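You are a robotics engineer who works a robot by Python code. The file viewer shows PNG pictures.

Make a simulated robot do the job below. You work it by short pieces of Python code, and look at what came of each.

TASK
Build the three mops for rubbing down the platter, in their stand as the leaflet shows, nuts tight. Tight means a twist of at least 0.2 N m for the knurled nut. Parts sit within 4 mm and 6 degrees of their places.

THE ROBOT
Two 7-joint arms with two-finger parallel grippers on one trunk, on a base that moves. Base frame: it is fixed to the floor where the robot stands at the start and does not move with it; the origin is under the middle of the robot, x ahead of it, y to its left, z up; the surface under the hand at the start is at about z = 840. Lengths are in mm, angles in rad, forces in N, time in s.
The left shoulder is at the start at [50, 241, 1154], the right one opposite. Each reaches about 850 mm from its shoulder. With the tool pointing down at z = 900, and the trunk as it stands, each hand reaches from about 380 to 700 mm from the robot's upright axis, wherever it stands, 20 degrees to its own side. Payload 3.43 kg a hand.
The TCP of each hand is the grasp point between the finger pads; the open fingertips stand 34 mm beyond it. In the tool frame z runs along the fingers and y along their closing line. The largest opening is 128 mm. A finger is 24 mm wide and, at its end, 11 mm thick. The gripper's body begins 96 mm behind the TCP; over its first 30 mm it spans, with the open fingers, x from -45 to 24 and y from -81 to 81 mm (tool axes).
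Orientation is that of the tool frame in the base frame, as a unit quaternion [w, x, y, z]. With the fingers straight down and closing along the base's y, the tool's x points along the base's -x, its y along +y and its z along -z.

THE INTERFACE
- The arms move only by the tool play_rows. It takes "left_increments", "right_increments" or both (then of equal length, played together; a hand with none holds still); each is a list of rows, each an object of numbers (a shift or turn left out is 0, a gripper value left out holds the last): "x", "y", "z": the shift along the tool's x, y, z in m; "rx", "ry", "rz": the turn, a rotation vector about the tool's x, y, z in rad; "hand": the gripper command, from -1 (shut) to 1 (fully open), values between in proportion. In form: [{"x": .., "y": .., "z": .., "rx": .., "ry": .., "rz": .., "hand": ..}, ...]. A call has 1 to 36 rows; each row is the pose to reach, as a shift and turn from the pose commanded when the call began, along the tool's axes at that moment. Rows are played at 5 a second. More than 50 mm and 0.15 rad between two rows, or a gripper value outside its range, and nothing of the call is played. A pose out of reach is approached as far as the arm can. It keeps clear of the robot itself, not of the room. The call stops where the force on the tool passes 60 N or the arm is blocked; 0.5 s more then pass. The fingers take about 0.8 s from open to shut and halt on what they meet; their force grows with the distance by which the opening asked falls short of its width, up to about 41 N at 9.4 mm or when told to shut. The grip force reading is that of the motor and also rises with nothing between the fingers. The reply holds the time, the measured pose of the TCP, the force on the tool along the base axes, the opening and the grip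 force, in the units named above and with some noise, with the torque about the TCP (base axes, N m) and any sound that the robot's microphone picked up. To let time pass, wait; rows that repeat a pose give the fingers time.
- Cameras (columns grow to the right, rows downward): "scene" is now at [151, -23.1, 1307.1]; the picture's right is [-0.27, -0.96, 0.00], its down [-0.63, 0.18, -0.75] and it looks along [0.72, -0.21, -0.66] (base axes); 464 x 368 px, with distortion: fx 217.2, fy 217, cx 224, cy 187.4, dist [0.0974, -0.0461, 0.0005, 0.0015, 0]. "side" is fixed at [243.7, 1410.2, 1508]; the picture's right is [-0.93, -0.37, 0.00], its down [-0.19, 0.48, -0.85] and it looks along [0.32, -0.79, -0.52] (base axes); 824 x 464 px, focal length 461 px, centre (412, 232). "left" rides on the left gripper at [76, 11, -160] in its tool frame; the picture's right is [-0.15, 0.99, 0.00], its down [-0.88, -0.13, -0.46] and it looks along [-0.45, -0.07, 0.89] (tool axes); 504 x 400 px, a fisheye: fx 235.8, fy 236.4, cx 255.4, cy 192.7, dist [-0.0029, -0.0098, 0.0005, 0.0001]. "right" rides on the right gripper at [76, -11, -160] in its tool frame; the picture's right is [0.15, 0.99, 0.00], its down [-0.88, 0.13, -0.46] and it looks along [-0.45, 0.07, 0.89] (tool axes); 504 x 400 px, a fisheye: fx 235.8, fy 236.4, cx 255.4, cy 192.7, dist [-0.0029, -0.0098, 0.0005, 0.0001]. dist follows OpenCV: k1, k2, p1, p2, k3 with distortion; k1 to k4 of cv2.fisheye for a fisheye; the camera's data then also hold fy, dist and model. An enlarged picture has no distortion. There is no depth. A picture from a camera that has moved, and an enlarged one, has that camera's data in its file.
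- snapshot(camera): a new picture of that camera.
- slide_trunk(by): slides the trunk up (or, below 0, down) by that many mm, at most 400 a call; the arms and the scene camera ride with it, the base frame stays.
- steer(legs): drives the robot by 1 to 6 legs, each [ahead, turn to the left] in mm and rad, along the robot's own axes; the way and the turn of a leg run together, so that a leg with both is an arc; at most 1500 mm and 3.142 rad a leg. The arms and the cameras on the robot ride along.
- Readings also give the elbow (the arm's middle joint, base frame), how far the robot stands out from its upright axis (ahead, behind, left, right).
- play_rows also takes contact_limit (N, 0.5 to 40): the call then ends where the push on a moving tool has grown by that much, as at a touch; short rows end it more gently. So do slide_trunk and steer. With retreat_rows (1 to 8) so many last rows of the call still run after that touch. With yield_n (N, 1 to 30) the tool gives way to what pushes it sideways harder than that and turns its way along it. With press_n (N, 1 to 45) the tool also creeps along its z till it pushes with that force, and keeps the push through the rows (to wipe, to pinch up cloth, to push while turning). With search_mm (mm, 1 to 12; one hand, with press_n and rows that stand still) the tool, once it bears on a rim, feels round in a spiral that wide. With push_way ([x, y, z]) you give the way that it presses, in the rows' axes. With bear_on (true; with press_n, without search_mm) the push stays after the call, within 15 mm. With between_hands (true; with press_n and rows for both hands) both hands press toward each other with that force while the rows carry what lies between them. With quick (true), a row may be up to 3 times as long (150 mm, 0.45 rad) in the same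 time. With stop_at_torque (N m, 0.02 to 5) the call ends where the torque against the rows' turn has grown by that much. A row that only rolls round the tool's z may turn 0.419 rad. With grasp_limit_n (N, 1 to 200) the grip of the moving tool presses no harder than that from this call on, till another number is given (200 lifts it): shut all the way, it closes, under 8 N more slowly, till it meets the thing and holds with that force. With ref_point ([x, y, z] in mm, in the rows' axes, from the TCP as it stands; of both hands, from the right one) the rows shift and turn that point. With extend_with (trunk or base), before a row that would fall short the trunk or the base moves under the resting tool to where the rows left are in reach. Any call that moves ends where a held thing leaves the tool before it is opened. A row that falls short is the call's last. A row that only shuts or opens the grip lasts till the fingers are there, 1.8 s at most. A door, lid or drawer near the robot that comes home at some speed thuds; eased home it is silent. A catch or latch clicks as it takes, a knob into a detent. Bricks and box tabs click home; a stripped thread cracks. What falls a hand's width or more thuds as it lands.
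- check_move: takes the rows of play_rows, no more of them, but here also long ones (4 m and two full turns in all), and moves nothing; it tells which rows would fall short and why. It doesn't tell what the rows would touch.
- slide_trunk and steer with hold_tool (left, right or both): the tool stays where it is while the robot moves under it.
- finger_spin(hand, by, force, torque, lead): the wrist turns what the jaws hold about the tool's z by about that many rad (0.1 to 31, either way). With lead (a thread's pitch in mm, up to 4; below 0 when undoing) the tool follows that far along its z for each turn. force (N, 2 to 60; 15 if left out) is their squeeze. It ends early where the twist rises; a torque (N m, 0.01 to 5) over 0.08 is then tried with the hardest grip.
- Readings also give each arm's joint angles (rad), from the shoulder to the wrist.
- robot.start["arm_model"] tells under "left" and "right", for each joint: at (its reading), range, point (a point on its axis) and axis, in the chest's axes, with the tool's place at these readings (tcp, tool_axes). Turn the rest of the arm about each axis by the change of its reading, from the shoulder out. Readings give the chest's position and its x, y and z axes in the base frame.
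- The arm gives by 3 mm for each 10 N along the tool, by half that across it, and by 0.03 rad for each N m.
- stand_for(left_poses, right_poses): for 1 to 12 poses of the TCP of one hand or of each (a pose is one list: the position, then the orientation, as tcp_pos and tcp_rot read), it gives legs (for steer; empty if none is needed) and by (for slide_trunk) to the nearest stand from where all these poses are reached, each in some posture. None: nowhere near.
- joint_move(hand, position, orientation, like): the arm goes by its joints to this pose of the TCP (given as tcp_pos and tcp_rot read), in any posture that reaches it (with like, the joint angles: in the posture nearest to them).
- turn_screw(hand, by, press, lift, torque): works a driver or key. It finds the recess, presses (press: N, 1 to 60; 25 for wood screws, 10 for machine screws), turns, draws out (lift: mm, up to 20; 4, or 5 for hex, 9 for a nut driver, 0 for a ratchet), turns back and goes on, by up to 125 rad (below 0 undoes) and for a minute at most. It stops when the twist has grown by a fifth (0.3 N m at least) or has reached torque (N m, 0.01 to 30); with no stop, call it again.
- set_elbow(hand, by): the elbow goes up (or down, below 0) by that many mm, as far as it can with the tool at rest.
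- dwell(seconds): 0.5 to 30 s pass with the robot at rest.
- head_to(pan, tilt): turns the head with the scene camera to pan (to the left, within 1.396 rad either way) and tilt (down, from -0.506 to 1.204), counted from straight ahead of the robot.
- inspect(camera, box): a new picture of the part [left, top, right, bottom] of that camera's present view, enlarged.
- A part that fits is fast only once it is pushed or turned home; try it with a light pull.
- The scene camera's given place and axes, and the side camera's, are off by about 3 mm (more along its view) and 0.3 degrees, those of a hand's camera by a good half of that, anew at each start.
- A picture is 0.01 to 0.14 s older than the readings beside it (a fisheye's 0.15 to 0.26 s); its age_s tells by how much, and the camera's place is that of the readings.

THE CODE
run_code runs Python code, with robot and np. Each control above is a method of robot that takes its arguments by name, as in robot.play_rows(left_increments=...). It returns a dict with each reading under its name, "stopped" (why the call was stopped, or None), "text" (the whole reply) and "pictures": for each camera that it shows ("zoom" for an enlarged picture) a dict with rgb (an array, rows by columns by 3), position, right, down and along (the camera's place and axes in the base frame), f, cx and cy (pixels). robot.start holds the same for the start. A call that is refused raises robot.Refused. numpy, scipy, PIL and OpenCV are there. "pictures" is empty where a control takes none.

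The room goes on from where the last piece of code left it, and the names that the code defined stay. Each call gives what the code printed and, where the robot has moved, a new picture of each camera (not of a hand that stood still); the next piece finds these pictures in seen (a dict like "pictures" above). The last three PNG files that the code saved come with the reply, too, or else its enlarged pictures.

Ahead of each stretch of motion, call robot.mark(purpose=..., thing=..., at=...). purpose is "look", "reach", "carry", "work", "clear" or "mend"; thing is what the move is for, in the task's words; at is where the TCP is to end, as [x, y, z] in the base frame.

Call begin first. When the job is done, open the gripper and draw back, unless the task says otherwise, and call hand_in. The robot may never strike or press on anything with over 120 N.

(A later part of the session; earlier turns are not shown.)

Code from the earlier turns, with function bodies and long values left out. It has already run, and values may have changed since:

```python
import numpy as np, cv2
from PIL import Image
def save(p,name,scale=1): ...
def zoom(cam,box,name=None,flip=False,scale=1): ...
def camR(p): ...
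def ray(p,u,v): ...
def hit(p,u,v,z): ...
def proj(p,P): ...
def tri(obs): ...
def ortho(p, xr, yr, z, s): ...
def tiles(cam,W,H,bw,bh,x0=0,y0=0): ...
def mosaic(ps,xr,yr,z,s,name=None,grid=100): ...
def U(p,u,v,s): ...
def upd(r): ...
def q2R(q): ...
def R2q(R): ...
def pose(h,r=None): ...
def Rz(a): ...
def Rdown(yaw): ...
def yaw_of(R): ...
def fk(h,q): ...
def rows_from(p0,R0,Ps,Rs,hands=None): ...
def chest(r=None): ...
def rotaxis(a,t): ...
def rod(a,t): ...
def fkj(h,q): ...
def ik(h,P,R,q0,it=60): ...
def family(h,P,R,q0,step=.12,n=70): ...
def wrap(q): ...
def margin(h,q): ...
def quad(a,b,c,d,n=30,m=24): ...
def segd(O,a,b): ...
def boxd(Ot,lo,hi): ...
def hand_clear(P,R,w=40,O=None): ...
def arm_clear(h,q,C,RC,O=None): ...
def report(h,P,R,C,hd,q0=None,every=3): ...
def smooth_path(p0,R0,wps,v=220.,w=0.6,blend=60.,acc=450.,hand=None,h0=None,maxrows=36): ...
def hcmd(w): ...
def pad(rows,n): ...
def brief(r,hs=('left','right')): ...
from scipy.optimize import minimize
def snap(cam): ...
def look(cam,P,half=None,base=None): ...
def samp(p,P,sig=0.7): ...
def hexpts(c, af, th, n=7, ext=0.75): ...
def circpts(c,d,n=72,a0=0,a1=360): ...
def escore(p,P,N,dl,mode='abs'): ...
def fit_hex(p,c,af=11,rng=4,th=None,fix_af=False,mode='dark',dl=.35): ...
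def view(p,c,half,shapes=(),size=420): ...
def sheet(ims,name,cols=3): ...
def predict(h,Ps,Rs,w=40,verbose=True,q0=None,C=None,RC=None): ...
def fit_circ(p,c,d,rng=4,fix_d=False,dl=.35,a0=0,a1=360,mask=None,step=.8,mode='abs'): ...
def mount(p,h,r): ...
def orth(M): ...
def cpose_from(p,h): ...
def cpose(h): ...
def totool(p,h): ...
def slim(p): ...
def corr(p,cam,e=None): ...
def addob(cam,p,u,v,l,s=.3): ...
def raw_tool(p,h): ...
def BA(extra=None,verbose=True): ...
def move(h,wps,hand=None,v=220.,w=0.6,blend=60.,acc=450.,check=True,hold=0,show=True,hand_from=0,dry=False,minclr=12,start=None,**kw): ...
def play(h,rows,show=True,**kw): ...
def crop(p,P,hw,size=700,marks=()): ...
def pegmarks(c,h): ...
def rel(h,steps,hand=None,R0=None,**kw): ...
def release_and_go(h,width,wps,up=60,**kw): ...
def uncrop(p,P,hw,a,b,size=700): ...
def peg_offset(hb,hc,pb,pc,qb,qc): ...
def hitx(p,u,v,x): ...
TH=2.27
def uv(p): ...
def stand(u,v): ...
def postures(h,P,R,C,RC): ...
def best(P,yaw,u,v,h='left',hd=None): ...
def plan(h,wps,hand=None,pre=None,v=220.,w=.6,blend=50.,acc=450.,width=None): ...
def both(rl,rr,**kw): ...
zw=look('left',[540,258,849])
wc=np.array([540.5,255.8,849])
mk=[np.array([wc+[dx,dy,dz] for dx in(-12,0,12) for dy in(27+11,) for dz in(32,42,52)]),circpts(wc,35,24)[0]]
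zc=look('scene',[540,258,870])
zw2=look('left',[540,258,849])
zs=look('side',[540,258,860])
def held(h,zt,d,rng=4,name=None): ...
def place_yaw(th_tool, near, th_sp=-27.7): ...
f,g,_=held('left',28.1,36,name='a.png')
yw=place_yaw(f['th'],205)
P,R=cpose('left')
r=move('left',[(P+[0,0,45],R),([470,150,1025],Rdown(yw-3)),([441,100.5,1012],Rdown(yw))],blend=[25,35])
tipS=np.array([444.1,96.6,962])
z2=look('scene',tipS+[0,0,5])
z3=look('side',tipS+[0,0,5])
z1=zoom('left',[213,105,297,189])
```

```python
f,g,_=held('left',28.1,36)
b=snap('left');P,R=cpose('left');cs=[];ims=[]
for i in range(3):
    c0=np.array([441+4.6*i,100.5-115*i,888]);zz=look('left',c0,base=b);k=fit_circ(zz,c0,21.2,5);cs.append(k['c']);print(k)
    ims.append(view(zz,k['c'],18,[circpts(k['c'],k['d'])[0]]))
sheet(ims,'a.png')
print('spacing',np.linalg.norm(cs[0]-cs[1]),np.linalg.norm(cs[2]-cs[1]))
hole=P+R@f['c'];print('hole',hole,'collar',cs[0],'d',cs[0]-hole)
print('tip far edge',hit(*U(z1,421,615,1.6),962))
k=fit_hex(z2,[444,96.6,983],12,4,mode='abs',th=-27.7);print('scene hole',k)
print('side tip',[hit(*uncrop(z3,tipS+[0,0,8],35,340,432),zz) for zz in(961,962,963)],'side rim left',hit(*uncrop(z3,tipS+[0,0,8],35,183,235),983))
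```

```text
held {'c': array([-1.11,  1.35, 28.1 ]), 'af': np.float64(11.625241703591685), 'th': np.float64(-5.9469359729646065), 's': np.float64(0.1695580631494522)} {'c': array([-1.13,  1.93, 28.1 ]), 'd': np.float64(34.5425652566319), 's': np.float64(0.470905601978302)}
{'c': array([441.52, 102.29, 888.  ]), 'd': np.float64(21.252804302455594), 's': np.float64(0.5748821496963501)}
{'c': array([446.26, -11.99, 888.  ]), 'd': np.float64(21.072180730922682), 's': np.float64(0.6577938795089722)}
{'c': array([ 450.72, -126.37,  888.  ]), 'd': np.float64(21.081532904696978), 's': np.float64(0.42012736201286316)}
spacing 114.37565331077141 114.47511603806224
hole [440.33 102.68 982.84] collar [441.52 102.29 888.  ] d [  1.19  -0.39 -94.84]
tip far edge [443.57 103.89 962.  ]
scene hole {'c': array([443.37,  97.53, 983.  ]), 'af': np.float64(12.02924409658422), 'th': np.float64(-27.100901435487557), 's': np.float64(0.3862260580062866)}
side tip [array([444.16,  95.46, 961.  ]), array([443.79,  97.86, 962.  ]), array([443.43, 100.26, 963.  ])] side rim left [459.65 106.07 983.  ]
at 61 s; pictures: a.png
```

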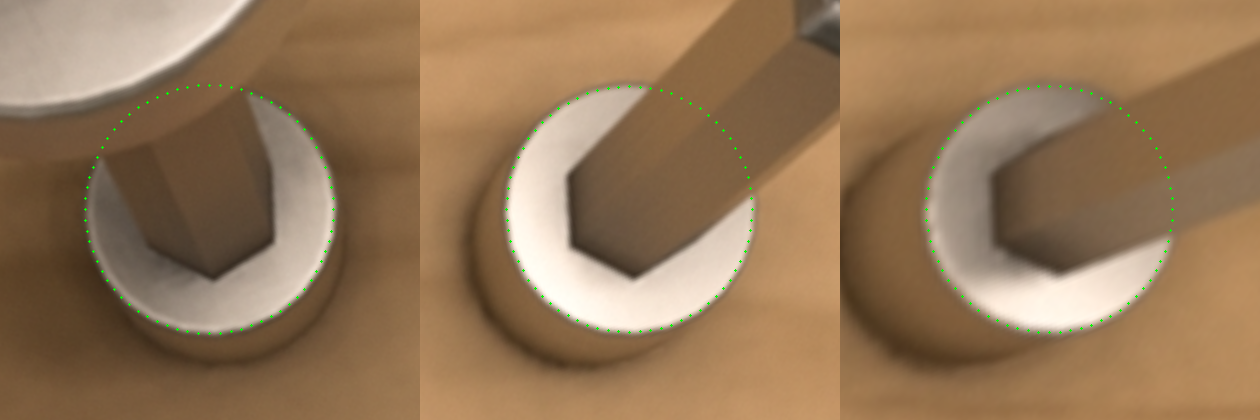

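```python
dx,dy=.5,-.8
r=rel('left',[(dx,dy,-k) for k in(4,9,14,19,24,29,34,40,48,56,64,72,79,84,88)],contact_limit=5)
z2=look('scene',tipS+[0,0,-40],half=70);z3=look('side',tipS+[0,0,-40]);z1=zoom('left',[213,130,297,214])
sheet([crop(z2,tipS+[0,0,-50],50),crop(z3,tipS+[0,0,-50],50)],'b.png');save(z1,'c.png',1.4)
```

```text
t 64.4 stopped: None
  left [442.7  99.9 926.1] yaw -149.0 z-axis [ 0.25 -0.05] w 34.5 gf 41.1 F [-0.4, 0.8, 4.9] T [0.07, 0.04, -0.02] 
     q [1.489, 0.517, -1.658, 1.759, -1.669, 1.457, -1.351] elb [325.2, 377.9, 1198.8]
  base [-4.2, -3.2, 0.001] chest [0.5, -0.2, 1222.4] out [495.0, 280.0, 436.0, 495.0]
  TEXT: ["left joints allow a turn about the tool's z of: [1.571, -4.363]"]
  cpose [442.41  99.83 926.25] yaw -149.04 meanF None
at 64 s; pictures: scene, left, side, b.png, c.png
```

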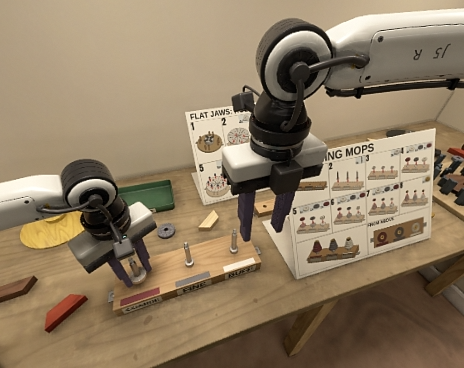

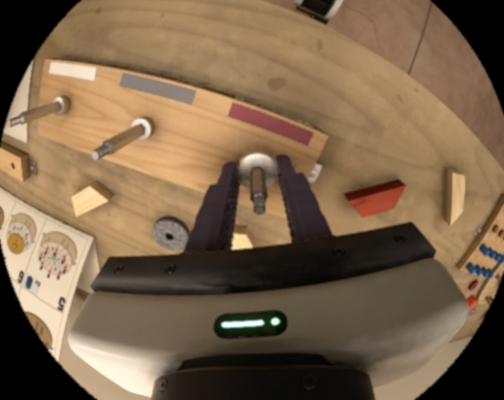

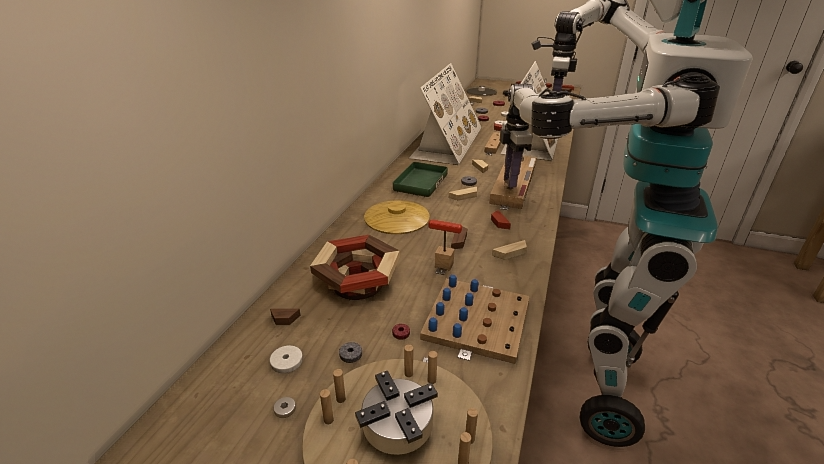

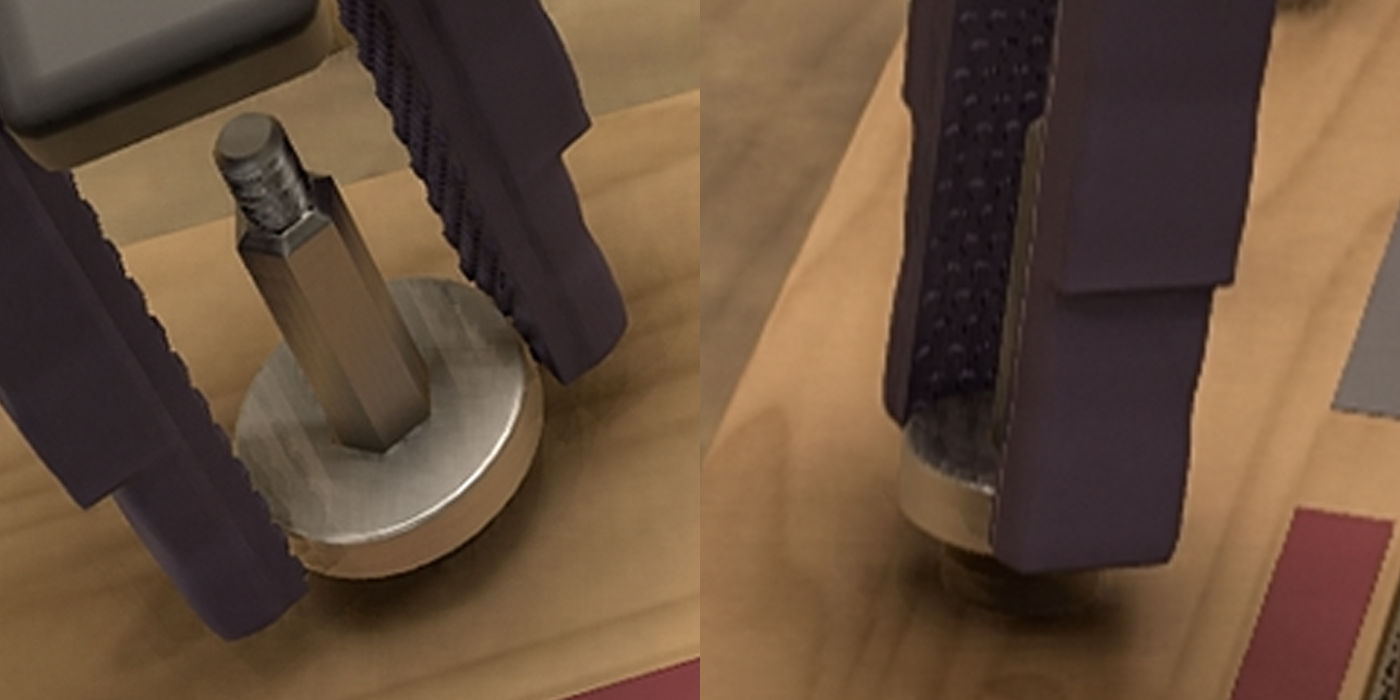

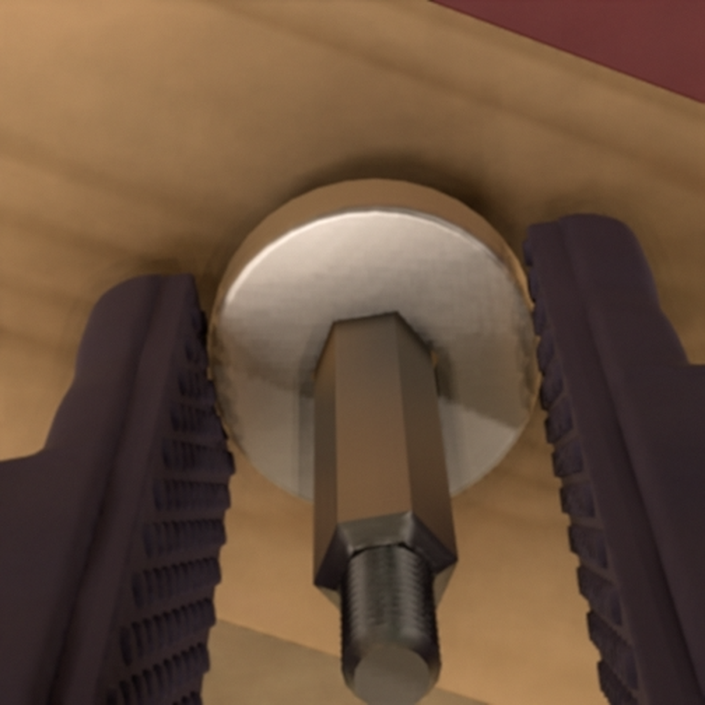

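```python
P,R=cpose('left')
robot.mark(purpose='clear',thing='washer',at=[340,250,1060])
r=release_and_go('left',52,[([340,250,1060],R)],up=100)
zt=look('scene',tipS+[0,0,-40],half=70);crop(zt,tipS+[0,0,-45],50).save('a.png')
robot.mark(purpose='reach',thing='washer',at=[640,1015,876])
r=upd(robot.steer(legs=[[0,float(np.radians(90+TH))]]));brief(r)
print(r['text'].split('\n')[-6:])
```

```text
pred: rows 9 hand clr 250 arm clr 325 margin 0.26 [ 1.73  1.13 -1.46  2.25 -1.36  1.72 -1.45] [ 200.  512. 1248.]
t 67.7 stopped: None
  left [ 340.1  250.7 1057.2] yaw -149.0 z-axis [ 0.25 -0.05] w 51.5 gf 0.0 F [0.4, -0.3, 0.1] T [0.01, 0.03, 0.03] 
     q [1.731, 1.131, -1.473, 2.255, -1.367, 1.71, -1.459] elb [194.6, 514.4, 1246.2]
  base [-4.2, -3.2, 0.001] chest [-0.5, 0.2, 1220.1] out [470.0, 280.0, 574.0, 495.0]
  TEXT: ["left joints allow a turn about the tool's z of: [1.571, -4.363]"]
  cpose [ 339.97  250.84 1056.58] yaw -149.10 tilt [ 0.25 -0.26]
t 72.2 stopped: None
  left [-272.8  321.3 1055.8] yaw -55.2 z-axis [0.16 0.3 ] w 51.5 gf 0.1 F [-0.1, -0.3, 0.2] T [0.03, 0.0, -0.01] 
     q [1.73, 1.133, -1.471, 2.257, -1.367, 1.71, -1.459] elb [-522.6, 164.6, 1244.3]
  right [ 123.6  378.3 1083.9] yaw 96.5 z-axis [0.49 0.03] w 49.8 gf 0.1 F [0.0, -0.3, 0.6] T [-0.04, 0.04, 0.03] 
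     q [2.093, 0.716, -1.815, 2.063, -1.178, 1.494, 1.236] elb [412.7, 295.3, 1336.2]
  base [4.5, 0.1, 1.635] chest [-0.5, 0.2, 1220.1] out [470.0, 280.0, 574.0, 495.0]
['trunk travel left (down, up): [-391.0, 10.0]', 'robot x, y, heading: [4.5, 0.1, 1.635]', 'stands out: [470.0, 280.0, 574.0, 495.0]', 'chest position: [-0.5, 0.2, 1220.1]', 'chest axes: [[-0.0662, 0.9978, 0.0], [-0.9978, -0.0662, 0.0001], [0.0001, 0.0, 1.0]]', 'head pan, tilt: [-0.278, 0.719]']
at 72 s; pictures: scene, right, left, side, a.png
```

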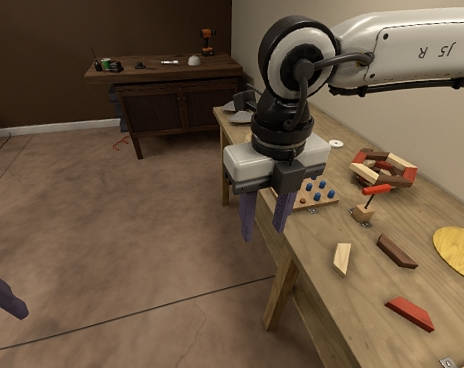

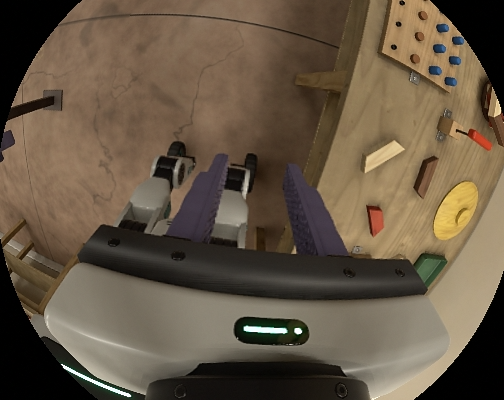

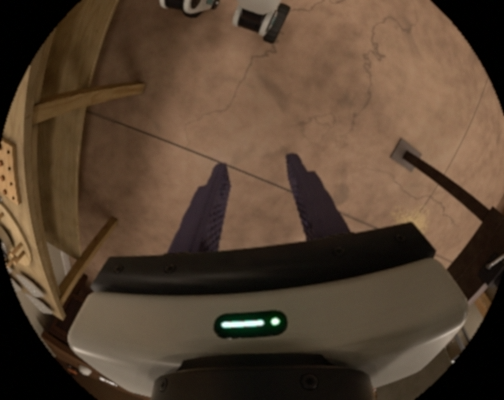

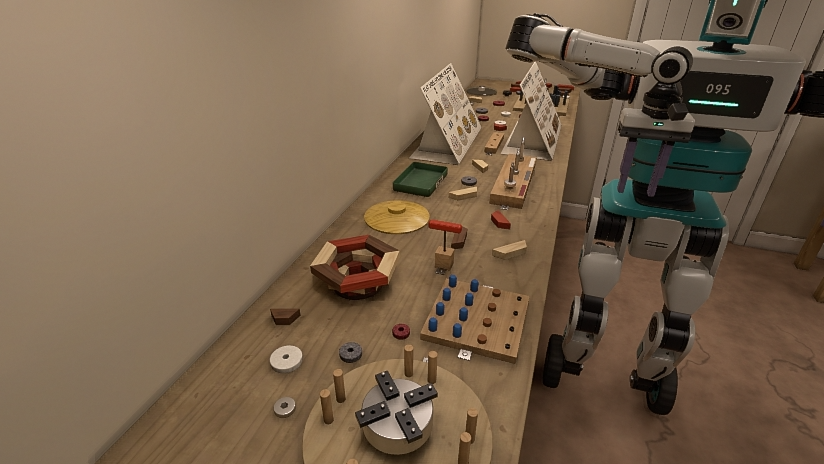

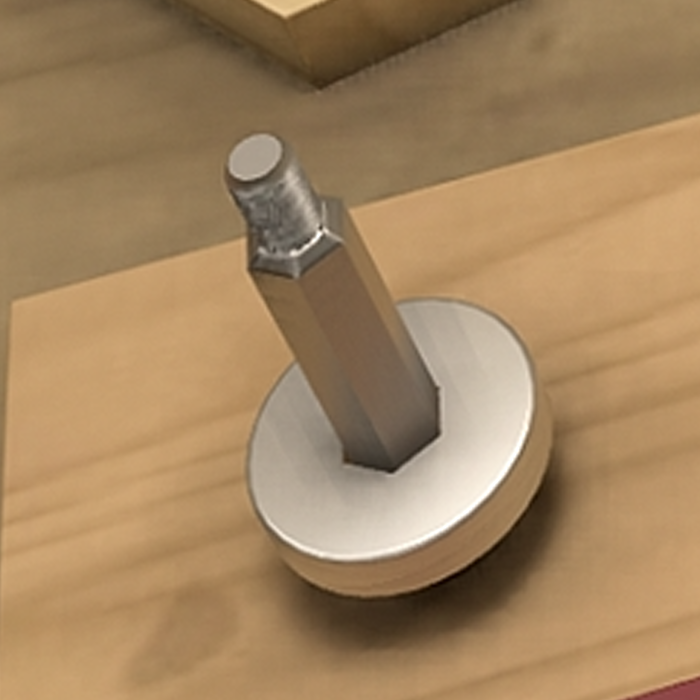

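```python
lf=snap('left');rt=snap('right')
print('post foot',hit(lf,405,153,0),hit(rt,52,99,0))
print('post top',tri([(lf,492,218),(rt,0,112)]))
print('table edge',hit(lf,452,272,720),hit(lf,497,215,720))
PART={}
ims=[]
for nm,c,d in[('w2',[638,1015,850],36),('W60',[700,920,852],60),('G44',[595,860,852],44),('R36',[525,770,852],36),('G52',[595,25,852],52)]:
    z=look('side',c);f=fit_hex(z,c,12,18,mode='abs' if nm in('W60','w2') else 'dark');g=fit_circ(z,f['c'],d-1,1.6);print(nm,f,g)
    PART[nm]=dict(c=f['c'],th=f['th'],d=d)
    ims.append(view(z,f['c'],45,[hexpts(f['c'],f['af'],f['th'])[0],circpts(g['c'],g['d'])[0]],380))
sheet(ims,'a.png',5)
zoom('scene',[200,80,340,190],'b.png',scale=2)
zoom('side',[240,320,460,464],'c.png',scale=1.3)
```

```text
post foot [-1219.04   159.42     0.  ] [-1241.63   178.22     0.  ]
post top (array([-212.56,  324.77, 1147.05]), [103.32763727027177, 103.3276372702718])
table edge [-1305.26   448.2    720.  ] [-1318.79   119.9    720.  ]
w2 {'c': array([ 635.41, 1015.56,  850.  ]), 'af': np.float64(11.926860574675354), 'th': np.float64(18.668886794871426), 's': np.float64(0.7269122004508972)} {'c': array([ 635.1 , 1015.78,  850.  ]), 'd': np.float64(35.054322715573406), 's': np.float64(0.5521475672721863)}
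W60 {'c': array([696.18, 923.78, 852.  ]), 'af': np.float64(11.953612710590955), 'th': np.float64(1.1943508068125261), 's': np.float64(0.8389192223548889)} {'c': array([695.33, 924.66, 852.  ]), 'd': np.float64(59.674764191502824), 's': np.float64(0.5674288272857666)}
G44 {'c': array([591.01, 863.15, 852.  ]), 'af': np.float64(11.839364451837529), 'th': np.float64(-21.307233753592367), 's': np.float64(0.5713882446289062)} {'c': array([590.57, 864.06, 852.  ]), 'd': np.float64(43.61303888257068), 's': np.float64(0.2410278171300888)}
R36 {'c': array([523.04, 774.65, 852.  ]), 'af': np.float64(11.874268607066526), 'th': np.float64(-6.842226941557822), 's': np.float64(0.5171265602111816)} {'c': array([522.53, 775.84, 852.  ]), 'd': np.float64(35.8151744481583), 's': np.float64(0.30780503153800964)}
G52 {'c': array([591.54,  31.52, 852.  ]), 'af': np.float64(11.79426945582794), 'th': np.float64(6.363796408409456), 's': np.float64(0.36620354652404785)} {'c': array([590.37,  33.36, 852.  ]), 'd': np.float64(50.68648897469545), 's': np.float64(0.14645127952098846)}
at 72 s; pictures: a.png, b.png, c.png
```

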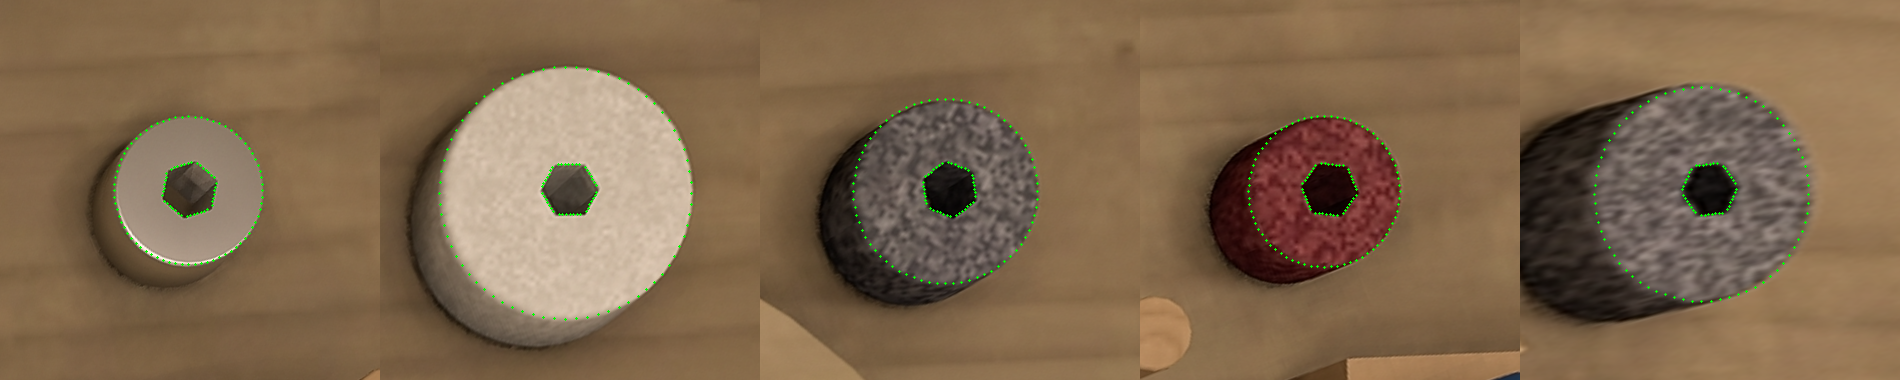

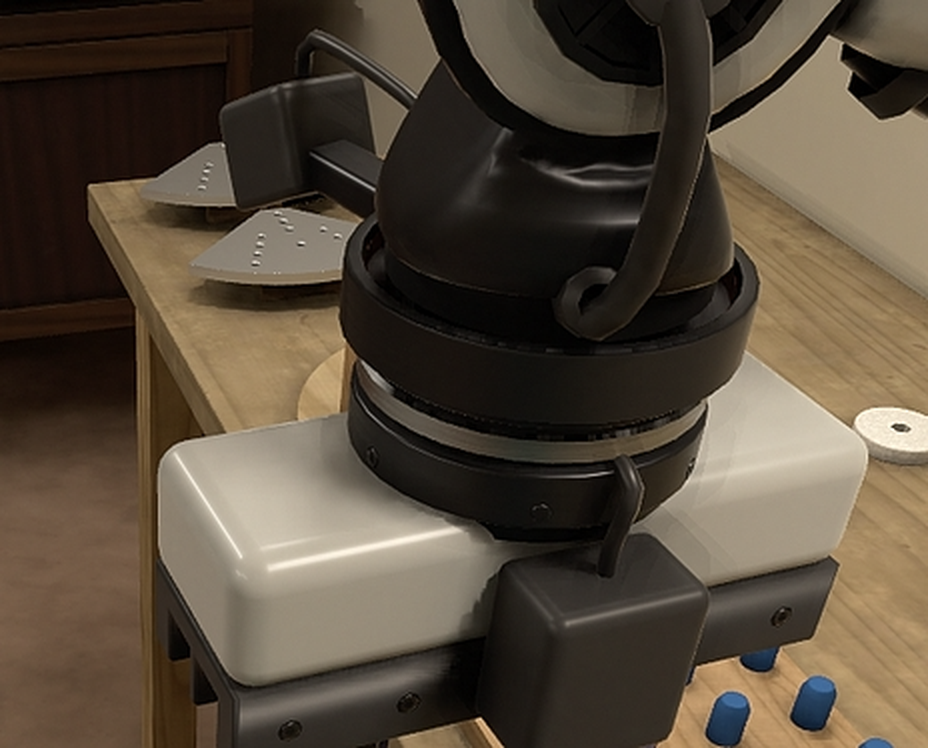

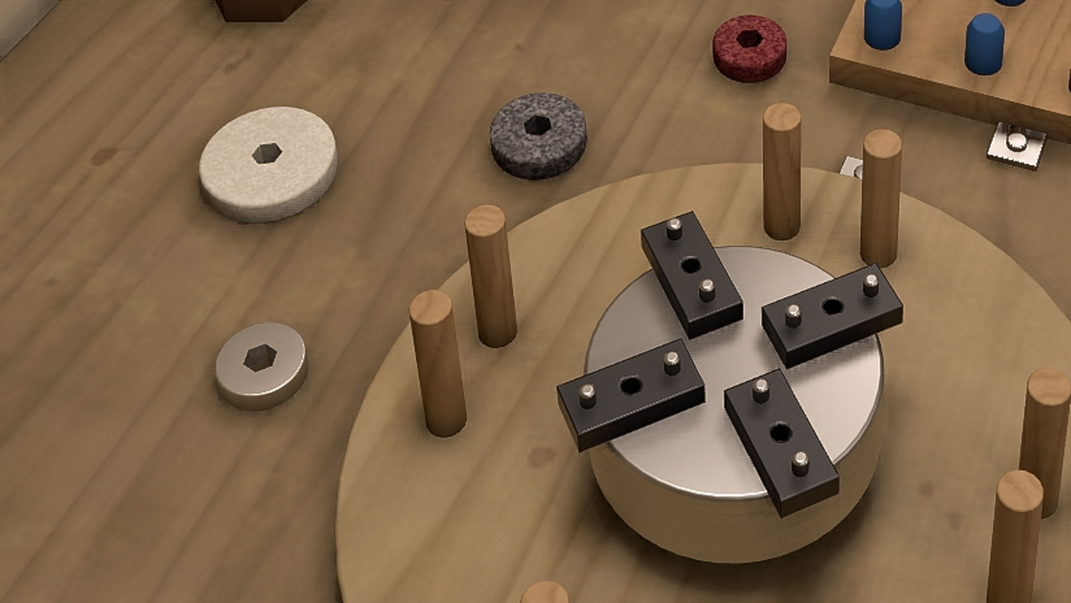

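```python
def base_uv():
    C,RC=chest();hd=np.degrees(np.arctan2(RC[1,0],RC[0,0]));return uv(C),hd-90-TH
def drive_to(v,u_des=5.,k=350.,show=True):
    (u0,v0),e0=base_uv();e0=np.radians(e0);L=v-v0
    # u_end = u0 - L*(e0+e1)/2
    e1=(u0-L*e0/2-u_des)*(L/2)/((L/2)**2+k*k)
    e1=float(np.clip(e1,-.07,.07))
    legs=[[float(L),e1-e0]] if abs(L)<=1500 else [[float(L/2),(e1-e0)/2]]*2
    r=upd(robot.steer(legs=legs))
    print('drive',np.round(legs,3).tolist(),'stopped',r['stopped'],'t',r['time_s'],'-> uv,err',base_uv())
    return r
def grasp_yaw(th,near): 
    y=th+30;return y+60*np.round((near-y)/60)
robot.mark(purpose='reach',thing='washer',at=[635,1015,876])
r=drive_to(650)
c=PART['w2']['c'];yw=grasp_yaw(PART['w2']['th'],-10);print(yw)
move('right',[([480,1040,1060],Rdown(30)),([c[0]-3,c[1],1000],Rdown(yw+3)),([c[0]-3,c[1]+1,925],Rdown(yw))],hand=54,blend=[60,35],w=.7,dry=True)
```

```text
drive [[649.78, -0.047]] stopped None t 75.8 -> uv,err (array([ -4.19, 641.67]), np.float64(-0.923393125123074))
-11.331113205128574
pred: rows 18 hand clr 1029 arm clr 826 margin 0.26 [ 1.95  1.49 -2.21  1.16 -1.44  1.35  1.43] [ 517.  746. 1225.]
every row is in reach
at 76 s; pictures: scene, right, left, side
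```

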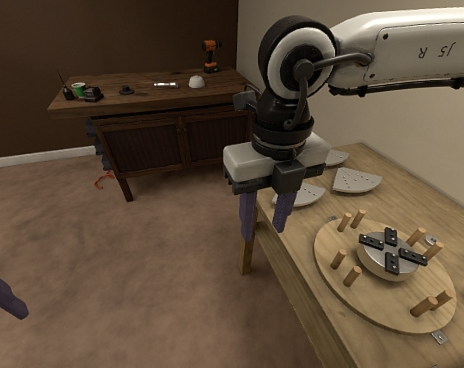

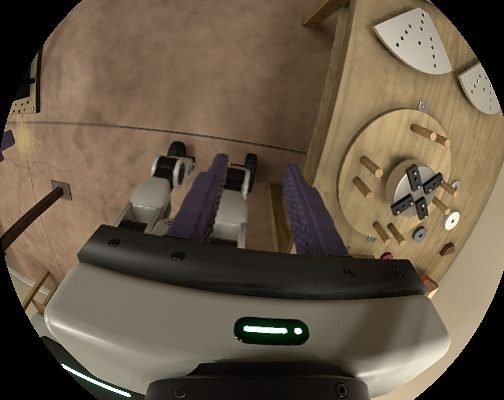

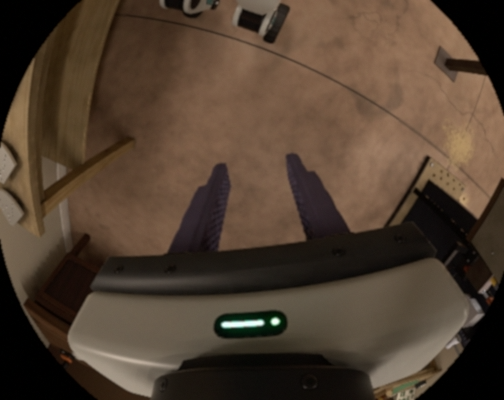

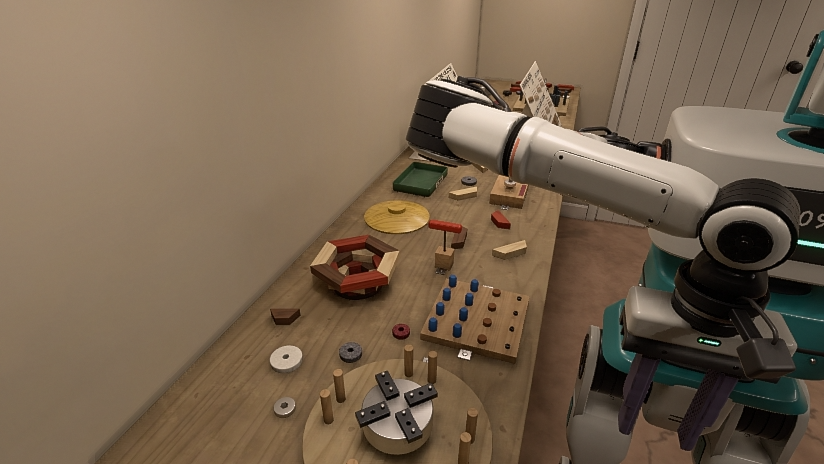

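```python
r=move('right',[([480,1040,1060],Rdown(30)),([c[0]-3,c[1],1000],Rdown(yw+3)),([c[0]-3,c[1]+1,922],Rdown(yw))],hand=54,blend=[60,35],w=.7)
def see_part(c,d,top,rng=12,h='right',mode='dark',name='a.png'):
    z=look(h,[c[0],c[1],top],half=d/2+16)
    f=fit_hex(z,[c[0],c[1],top],12,rng,mode=mode);g=fit_circ(z,f['c'],d-1,1.6)
    P,R=cpose(h);t=R.T@(f['c']-P)
    print('part',f,g,'\n tool',t)
    if name: sheet([view(z,f['c'],d/2+10,[hexpts(f['c'],f['af'],f['th'])[0],circpts(g['c'],g['d'])[0]],504),Image.fromarray(z['rgb'])],name)
    return f,g,z
f,g,z=see_part(c,36,849)
zoom('scene',[240,120,464,300],'b.png',scale=2)
```

```text
pred: rows 18 hand clr 1029 arm clr 826 margin 0.26 [ 1.95  1.49 -2.21  1.15 -1.43  1.34  1.43] [ 517.  747. 1224.]
t 79.8 stopped: None
  right [ 634.  1018.   925.8] yaw -10.9 z-axis [ 0.32 -0.26] w 54.1 gf 0.1 F [0.2, -0.6, -0.4] T [0.01, -0.01, 0.03] 
     q [1.766, 1.491, -1.997, 1.145, -1.464, 1.368, 1.424] elb [516.4, 748.6, 1224.1]
  base [-26.0, 642.9, 1.597] chest [-28.3, 641.5, 1219.6] out [430.0, 280.0, 574.0, 771.0]
  cpose [ 633.76 1019.55  925.34] yaw -11.05 tilt [ 0.34 -0.08] err [1.35 2.99 3.34]
part {'c': array([ 630.09, 1016.34,  849.  ]), 'af': np.float64(11.813755741190327), 'th': np.float64(18.373784443680535), 's': np.float64(0.9863573908805847)} {'c': array([ 630.08, 1016.3 ,  849.  ]), 'd': np.float64(34.06097415904537), 's': np.float64(0.9433436989784241)} 
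 tool [-3.45  3.83 76.32]
at 80 s; pictures: scene, right, side, a.png, b.png
```

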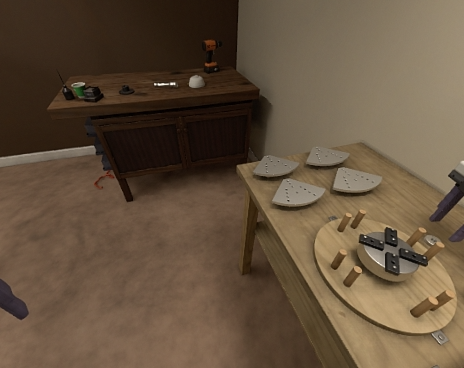

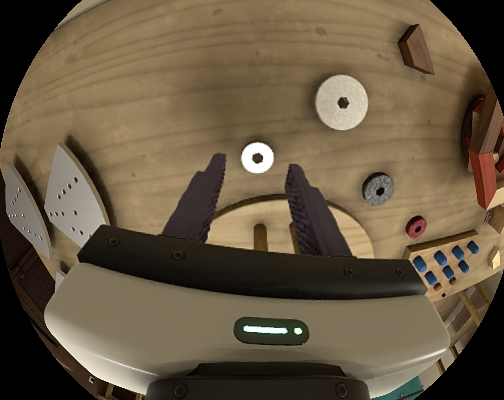

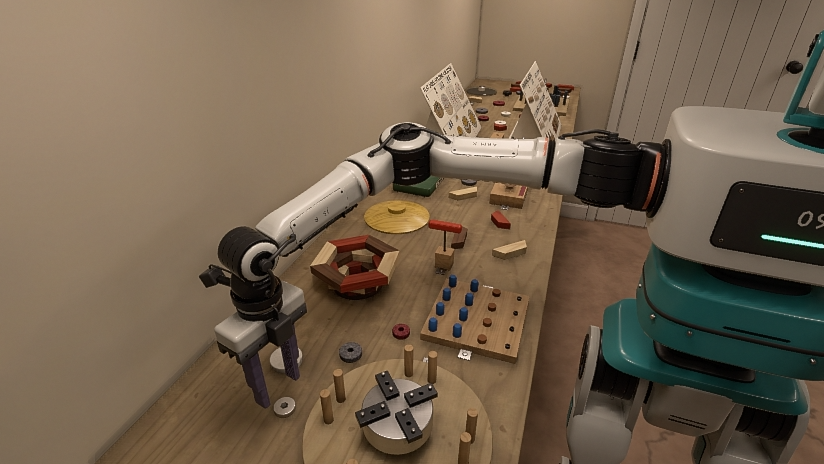

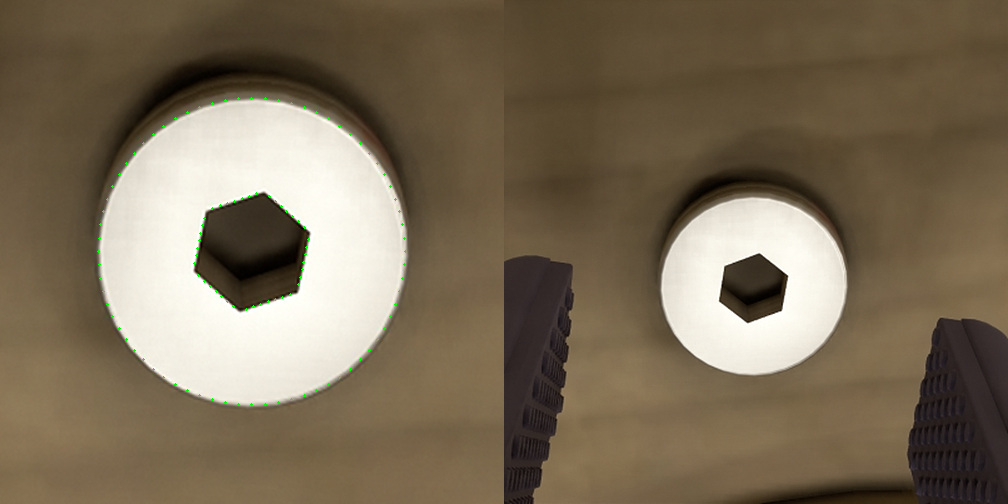

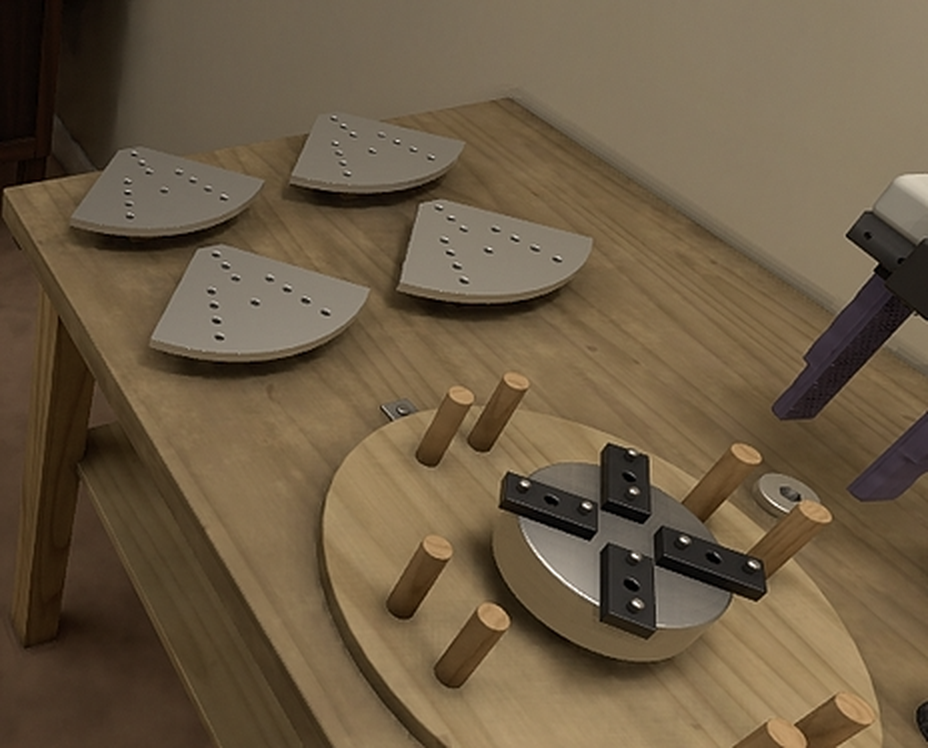

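```python
AX=lambda z: np.array([-0.9,1.55+0.004*(z+16)])
def descend_grasp(t,thick,gap=1.5,dyaw=0.,h='right',limit=4,force=None):
    """t: part's top centre in the tool frame"""
    dxy=t[:2]-AX(t[2]);dz=t[2]-(34+gap-thick)+.5
    n=max(3,int(np.ceil(dz/9)));rows=[]
    for i in range(1,n+1):
        s=i/n;k=min(1,s*1.7)
        rows.append(dict(x=dxy[0]*k/1000,y=dxy[1]*k/1000,z=dz*s/1000,rz=float(-np.radians(dyaw)*k)))
    rows.append(dict(rows[-1]));rows.append(dict(rows[-1],hand=-1))
    kw={} if force is None else dict(grasp_limit_n=force)
    print('shift',dxy,dz)
    r=play(h,rows,contact_limit=limit,**kw);print('  cpose',cpose(h)[0]);return r
P,R=cpose('right')
r=descend_grasp(R.T@(f['c']-P),10)
P,R=cpose('right')
f,g,zz=held('right',P[2]-849,36,name='a.png')
```

```text
shift [-2.55  1.91] 51.32195390770748
t 83.2 stopped: None
  right [ 632.7 1017.7  874.6] yaw -11.5 z-axis [ 0.23 -0.02] w 34.1 gf 40.8 F [-0.5, -0.6, 0.5] T [-0.02, -0.01, 0.01] 
     q [1.628, 1.449, -2.044, 1.107, -1.374, 1.204, 1.414] elb [514.6, 765.1, 1214.2]
  base [-26.0, 642.9, 1.597] chest [-28.4, 641.4, 1219.6] out [429.0, 280.0, 574.0, 769.0]
  TEXT: ["right joints allow a turn about the tool's z of: [1.571, -4.363]"]
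  cpose [ 631.96 1018.16  873.86]
held {'c': array([-1.64,  1.8 , 24.86]), 'af': np.float64(12.039606507677682), 'th': np.float64(29.776221413152797), 's': np.float64(0.9335895776748657)} {'c': array([-1.27,  1.57, 24.86]), 'd': np.float64(35.42267679748679), 's': np.float64(0.6663697957992554)}
at 83 s; pictures: scene, right, side, a.png
```

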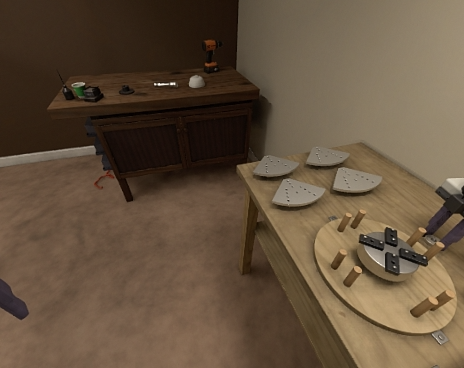

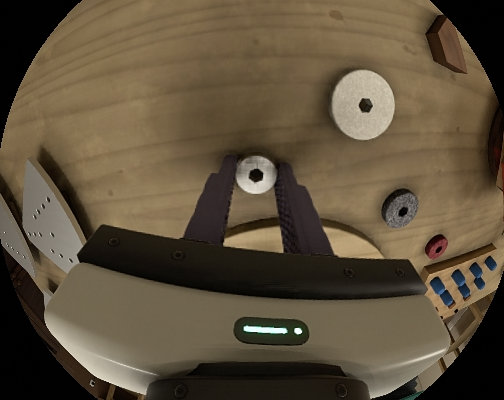

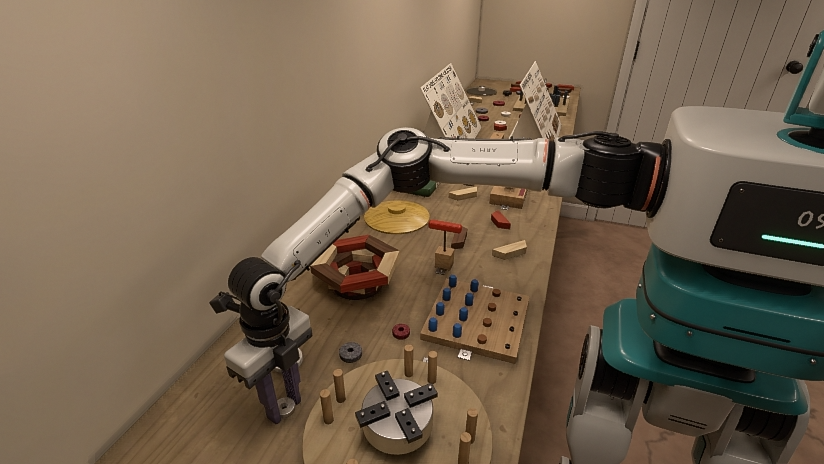

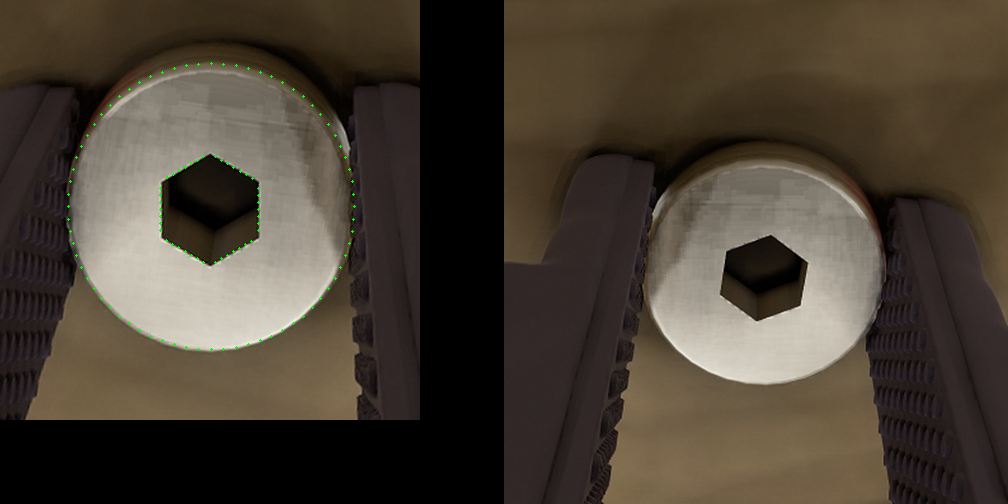

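```python
SP=[np.array([441.0+4.58*i,101.0-114.9*i,962.5]) for i in range(3)]
def robot_pose(ahead,right,z,yaw_rel):
    C,RC=chest();hd=np.degrees(np.arctan2(RC[1,0],RC[0,0]))
    p=C+RC@np.array([ahead,-right,0]);p[2]=z
    return p,Rdown(hd-90+yaw_rel)
HELD=dict(c=f['c'].copy(),th=f['th'],thick=10,d=36)
def carry_pose(z=1028): return robot_pose(455,425,z,place_yaw(HELD['th'],62)-TH)
robot.mark(purpose='carry',thing='washer',at=[446,-14,923])
P,R=cpose('right');cp=carry_pose(1035)
r=move('right',[(P+[0,0,125],R),cp],blend=35)
upd(robot.head_to(pan=-0.75,tilt=0.72))
r=drive_to(uv(SP[1])[1]-490)
P,R=cpose('right');print(P,yaw_of(R),R.T@(SP[1]-P))
zt=look('right',SP[1]);save(zt,'a.png',2)
```

```text
pred: rows 16 hand clr 1028 arm clr 832 margin 0.38 [ 1.9   1.21 -1.83  1.63 -1.45  1.61  0.93] [ 492.  825. 1256.]
t 86.7 stopped: None
  right [ 385.6 1104.3 1033.5] yaw 61.4 z-axis [-0.3  -0.18] w 34.1 gf 41.4 F [0.2, -0.4, 0.2] T [-0.01, 0.01, -0.01] 
     q [1.887, 1.22, -1.817, 1.635, -1.457, 1.616, 0.927] elb [491.4, 822.9, 1258.5]
  base [-26.0, 642.9, 1.597] chest [-29.6, 642.7, 1219.3] out [548.0, 280.0, 574.0, 587.0]
  cpose [ 382.64 1105.72 1033.44] yaw 61.30 tilt [-0.26 -0.01] err [-3.19 -0.49 -1.56]
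drive [[-1164.902, 0.04]] stopped None t 93.7 -> uv,err (array([   2.98, -500.41]), np.float64(1.5314976842729737))
[ 416.91  -20.48 1034.38] 63.762812274897314 [18.8  23.22 71.69]
at 94 s; pictures: scene, right, left, side, a.png
```

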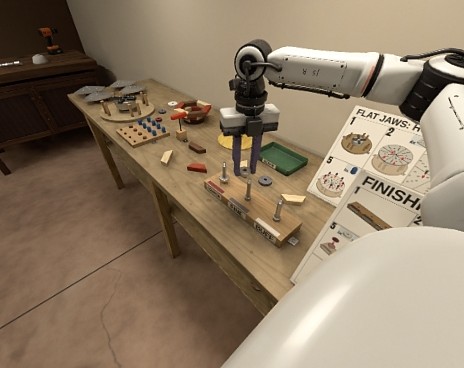

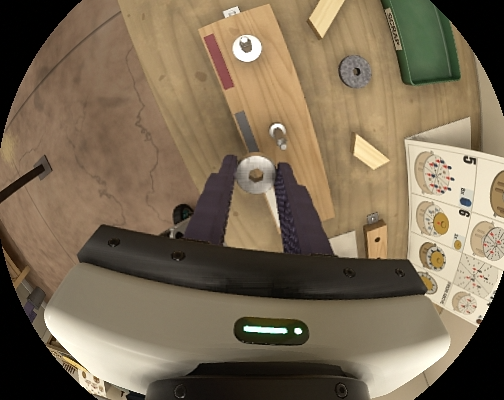

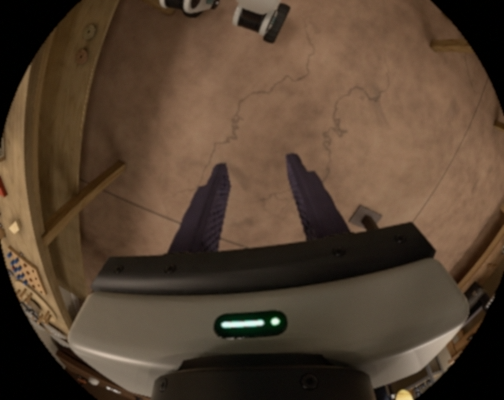

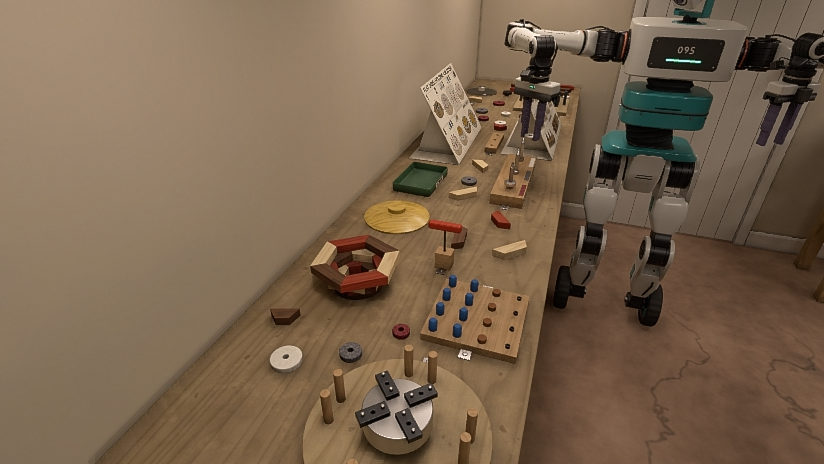

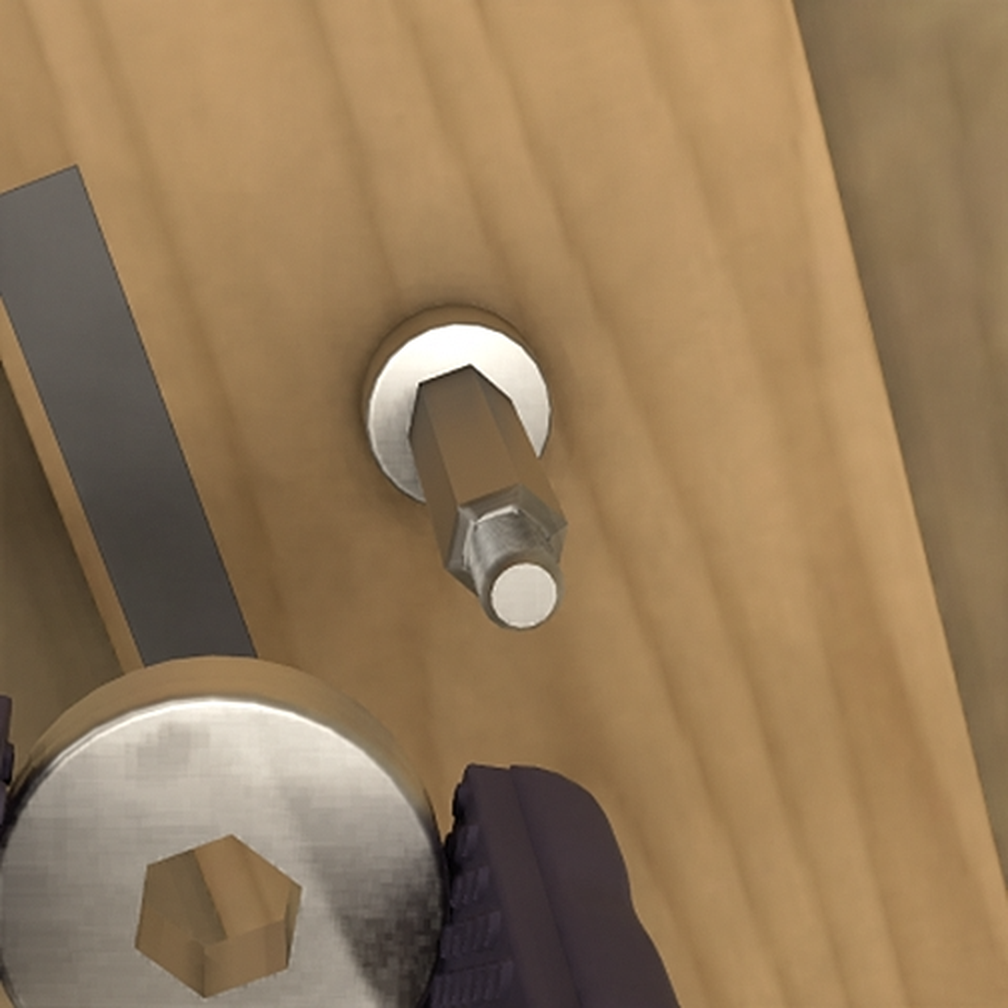

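```python
def fit_tip(z,c0,rng=5):
    cam=np.array(z['position']);c0=np.array(c0,float)
    def score(c,dl):
        away=c[:2]-cam[:2];away/=np.linalg.norm(away)
        P1,N1=circpts(c,5.8,36);P2,N2=circpts(c+[0,0,-1.2],7.85,36);m=N2[:,:2]@away>-.1
        return escore(z,P1,N1,dl)+.7*escore(z,P2[m],N2[m],dl)
    b=max((score(c0+[dx,dy,0],.45),dx,dy) for dx in np.arange(-rng,rng+.1,.4) for dy in np.arange(-rng,rng+.1,.4))
    o=minimize(lambda x:-score(c0+[x[0],x[1],0],.25),b[1:],method='Nelder-Mead',options=dict(initial_simplex=np.r_[[b[1:]],np.array(b[1:])+np.eye(2)*.2],xatol=.005,fatol=1e-5))
    return c0+[o.x[0],o.x[1],0],-o.fun
def tipmarks(c): return [circpts(c,5.8,24)[0],circpts(c+[0,0,-1.2],7.85,30)[0],hexpts(c+[0,0,-17.5],11,-27.7,5,1)[0]]
def see_tip(i,c0=None,rng=5,name='a.png'):
    c0=SP[i] if c0 is None else c0
    z=look('right',c0);c,s=fit_tip(z,c0,rng);P,R=cpose('right');t=R.T@(c-P)
    print('tip',c,'score %.2f'%s,'tool',t)
    if name: sheet([crop(z,c,16,504,tipmarks(c)),Image.fromarray(z['rgb'])],name)
    return c,z
tip,zt=see_tip(1)
k=fit_circ(zt,[*tip[:2],888],21.2,2);print('collar',k, fit_circ(zt,tip,5.8,.5,step=.25,dl=.2))
def to_thread(tip,depth=0.,limit=4):
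    """bring the held hole over the tip, then down till the part's top is `depth` below the tip"""
    P,R=cpose('right');yw=place_yaw(HELD['th'],yaw_of(R));Rn=Rdown(yw)
    G=tip-Rn@HELD['c']
    up=HELD['thick']+7
    move('right',[(G+[0,0,up+6],Rn),(G+[0,0,up],Rn)],v=90,acc=250,blend=8,show=False)
    return rel('right',[(0,0,-k) for k in np.linspace(0,up+depth,5)[1:]],contact_limit=limit)
```

```text
tip [447.9  -19.96 962.5 ] score 1.00 tool [14.4  27.98 71.68]
collar {'c': array([447.93, -20.33, 888.  ]), 'd': np.float64(21.193195972907027), 's': np.float64(0.6959949135780334)} {'c': array([447.88, -19.96, 962.5 ]), 'd': np.float64(5.9237078171379824), 's': np.float64(0.8224135041236877)}
at 94 s; pictures: a.png
```

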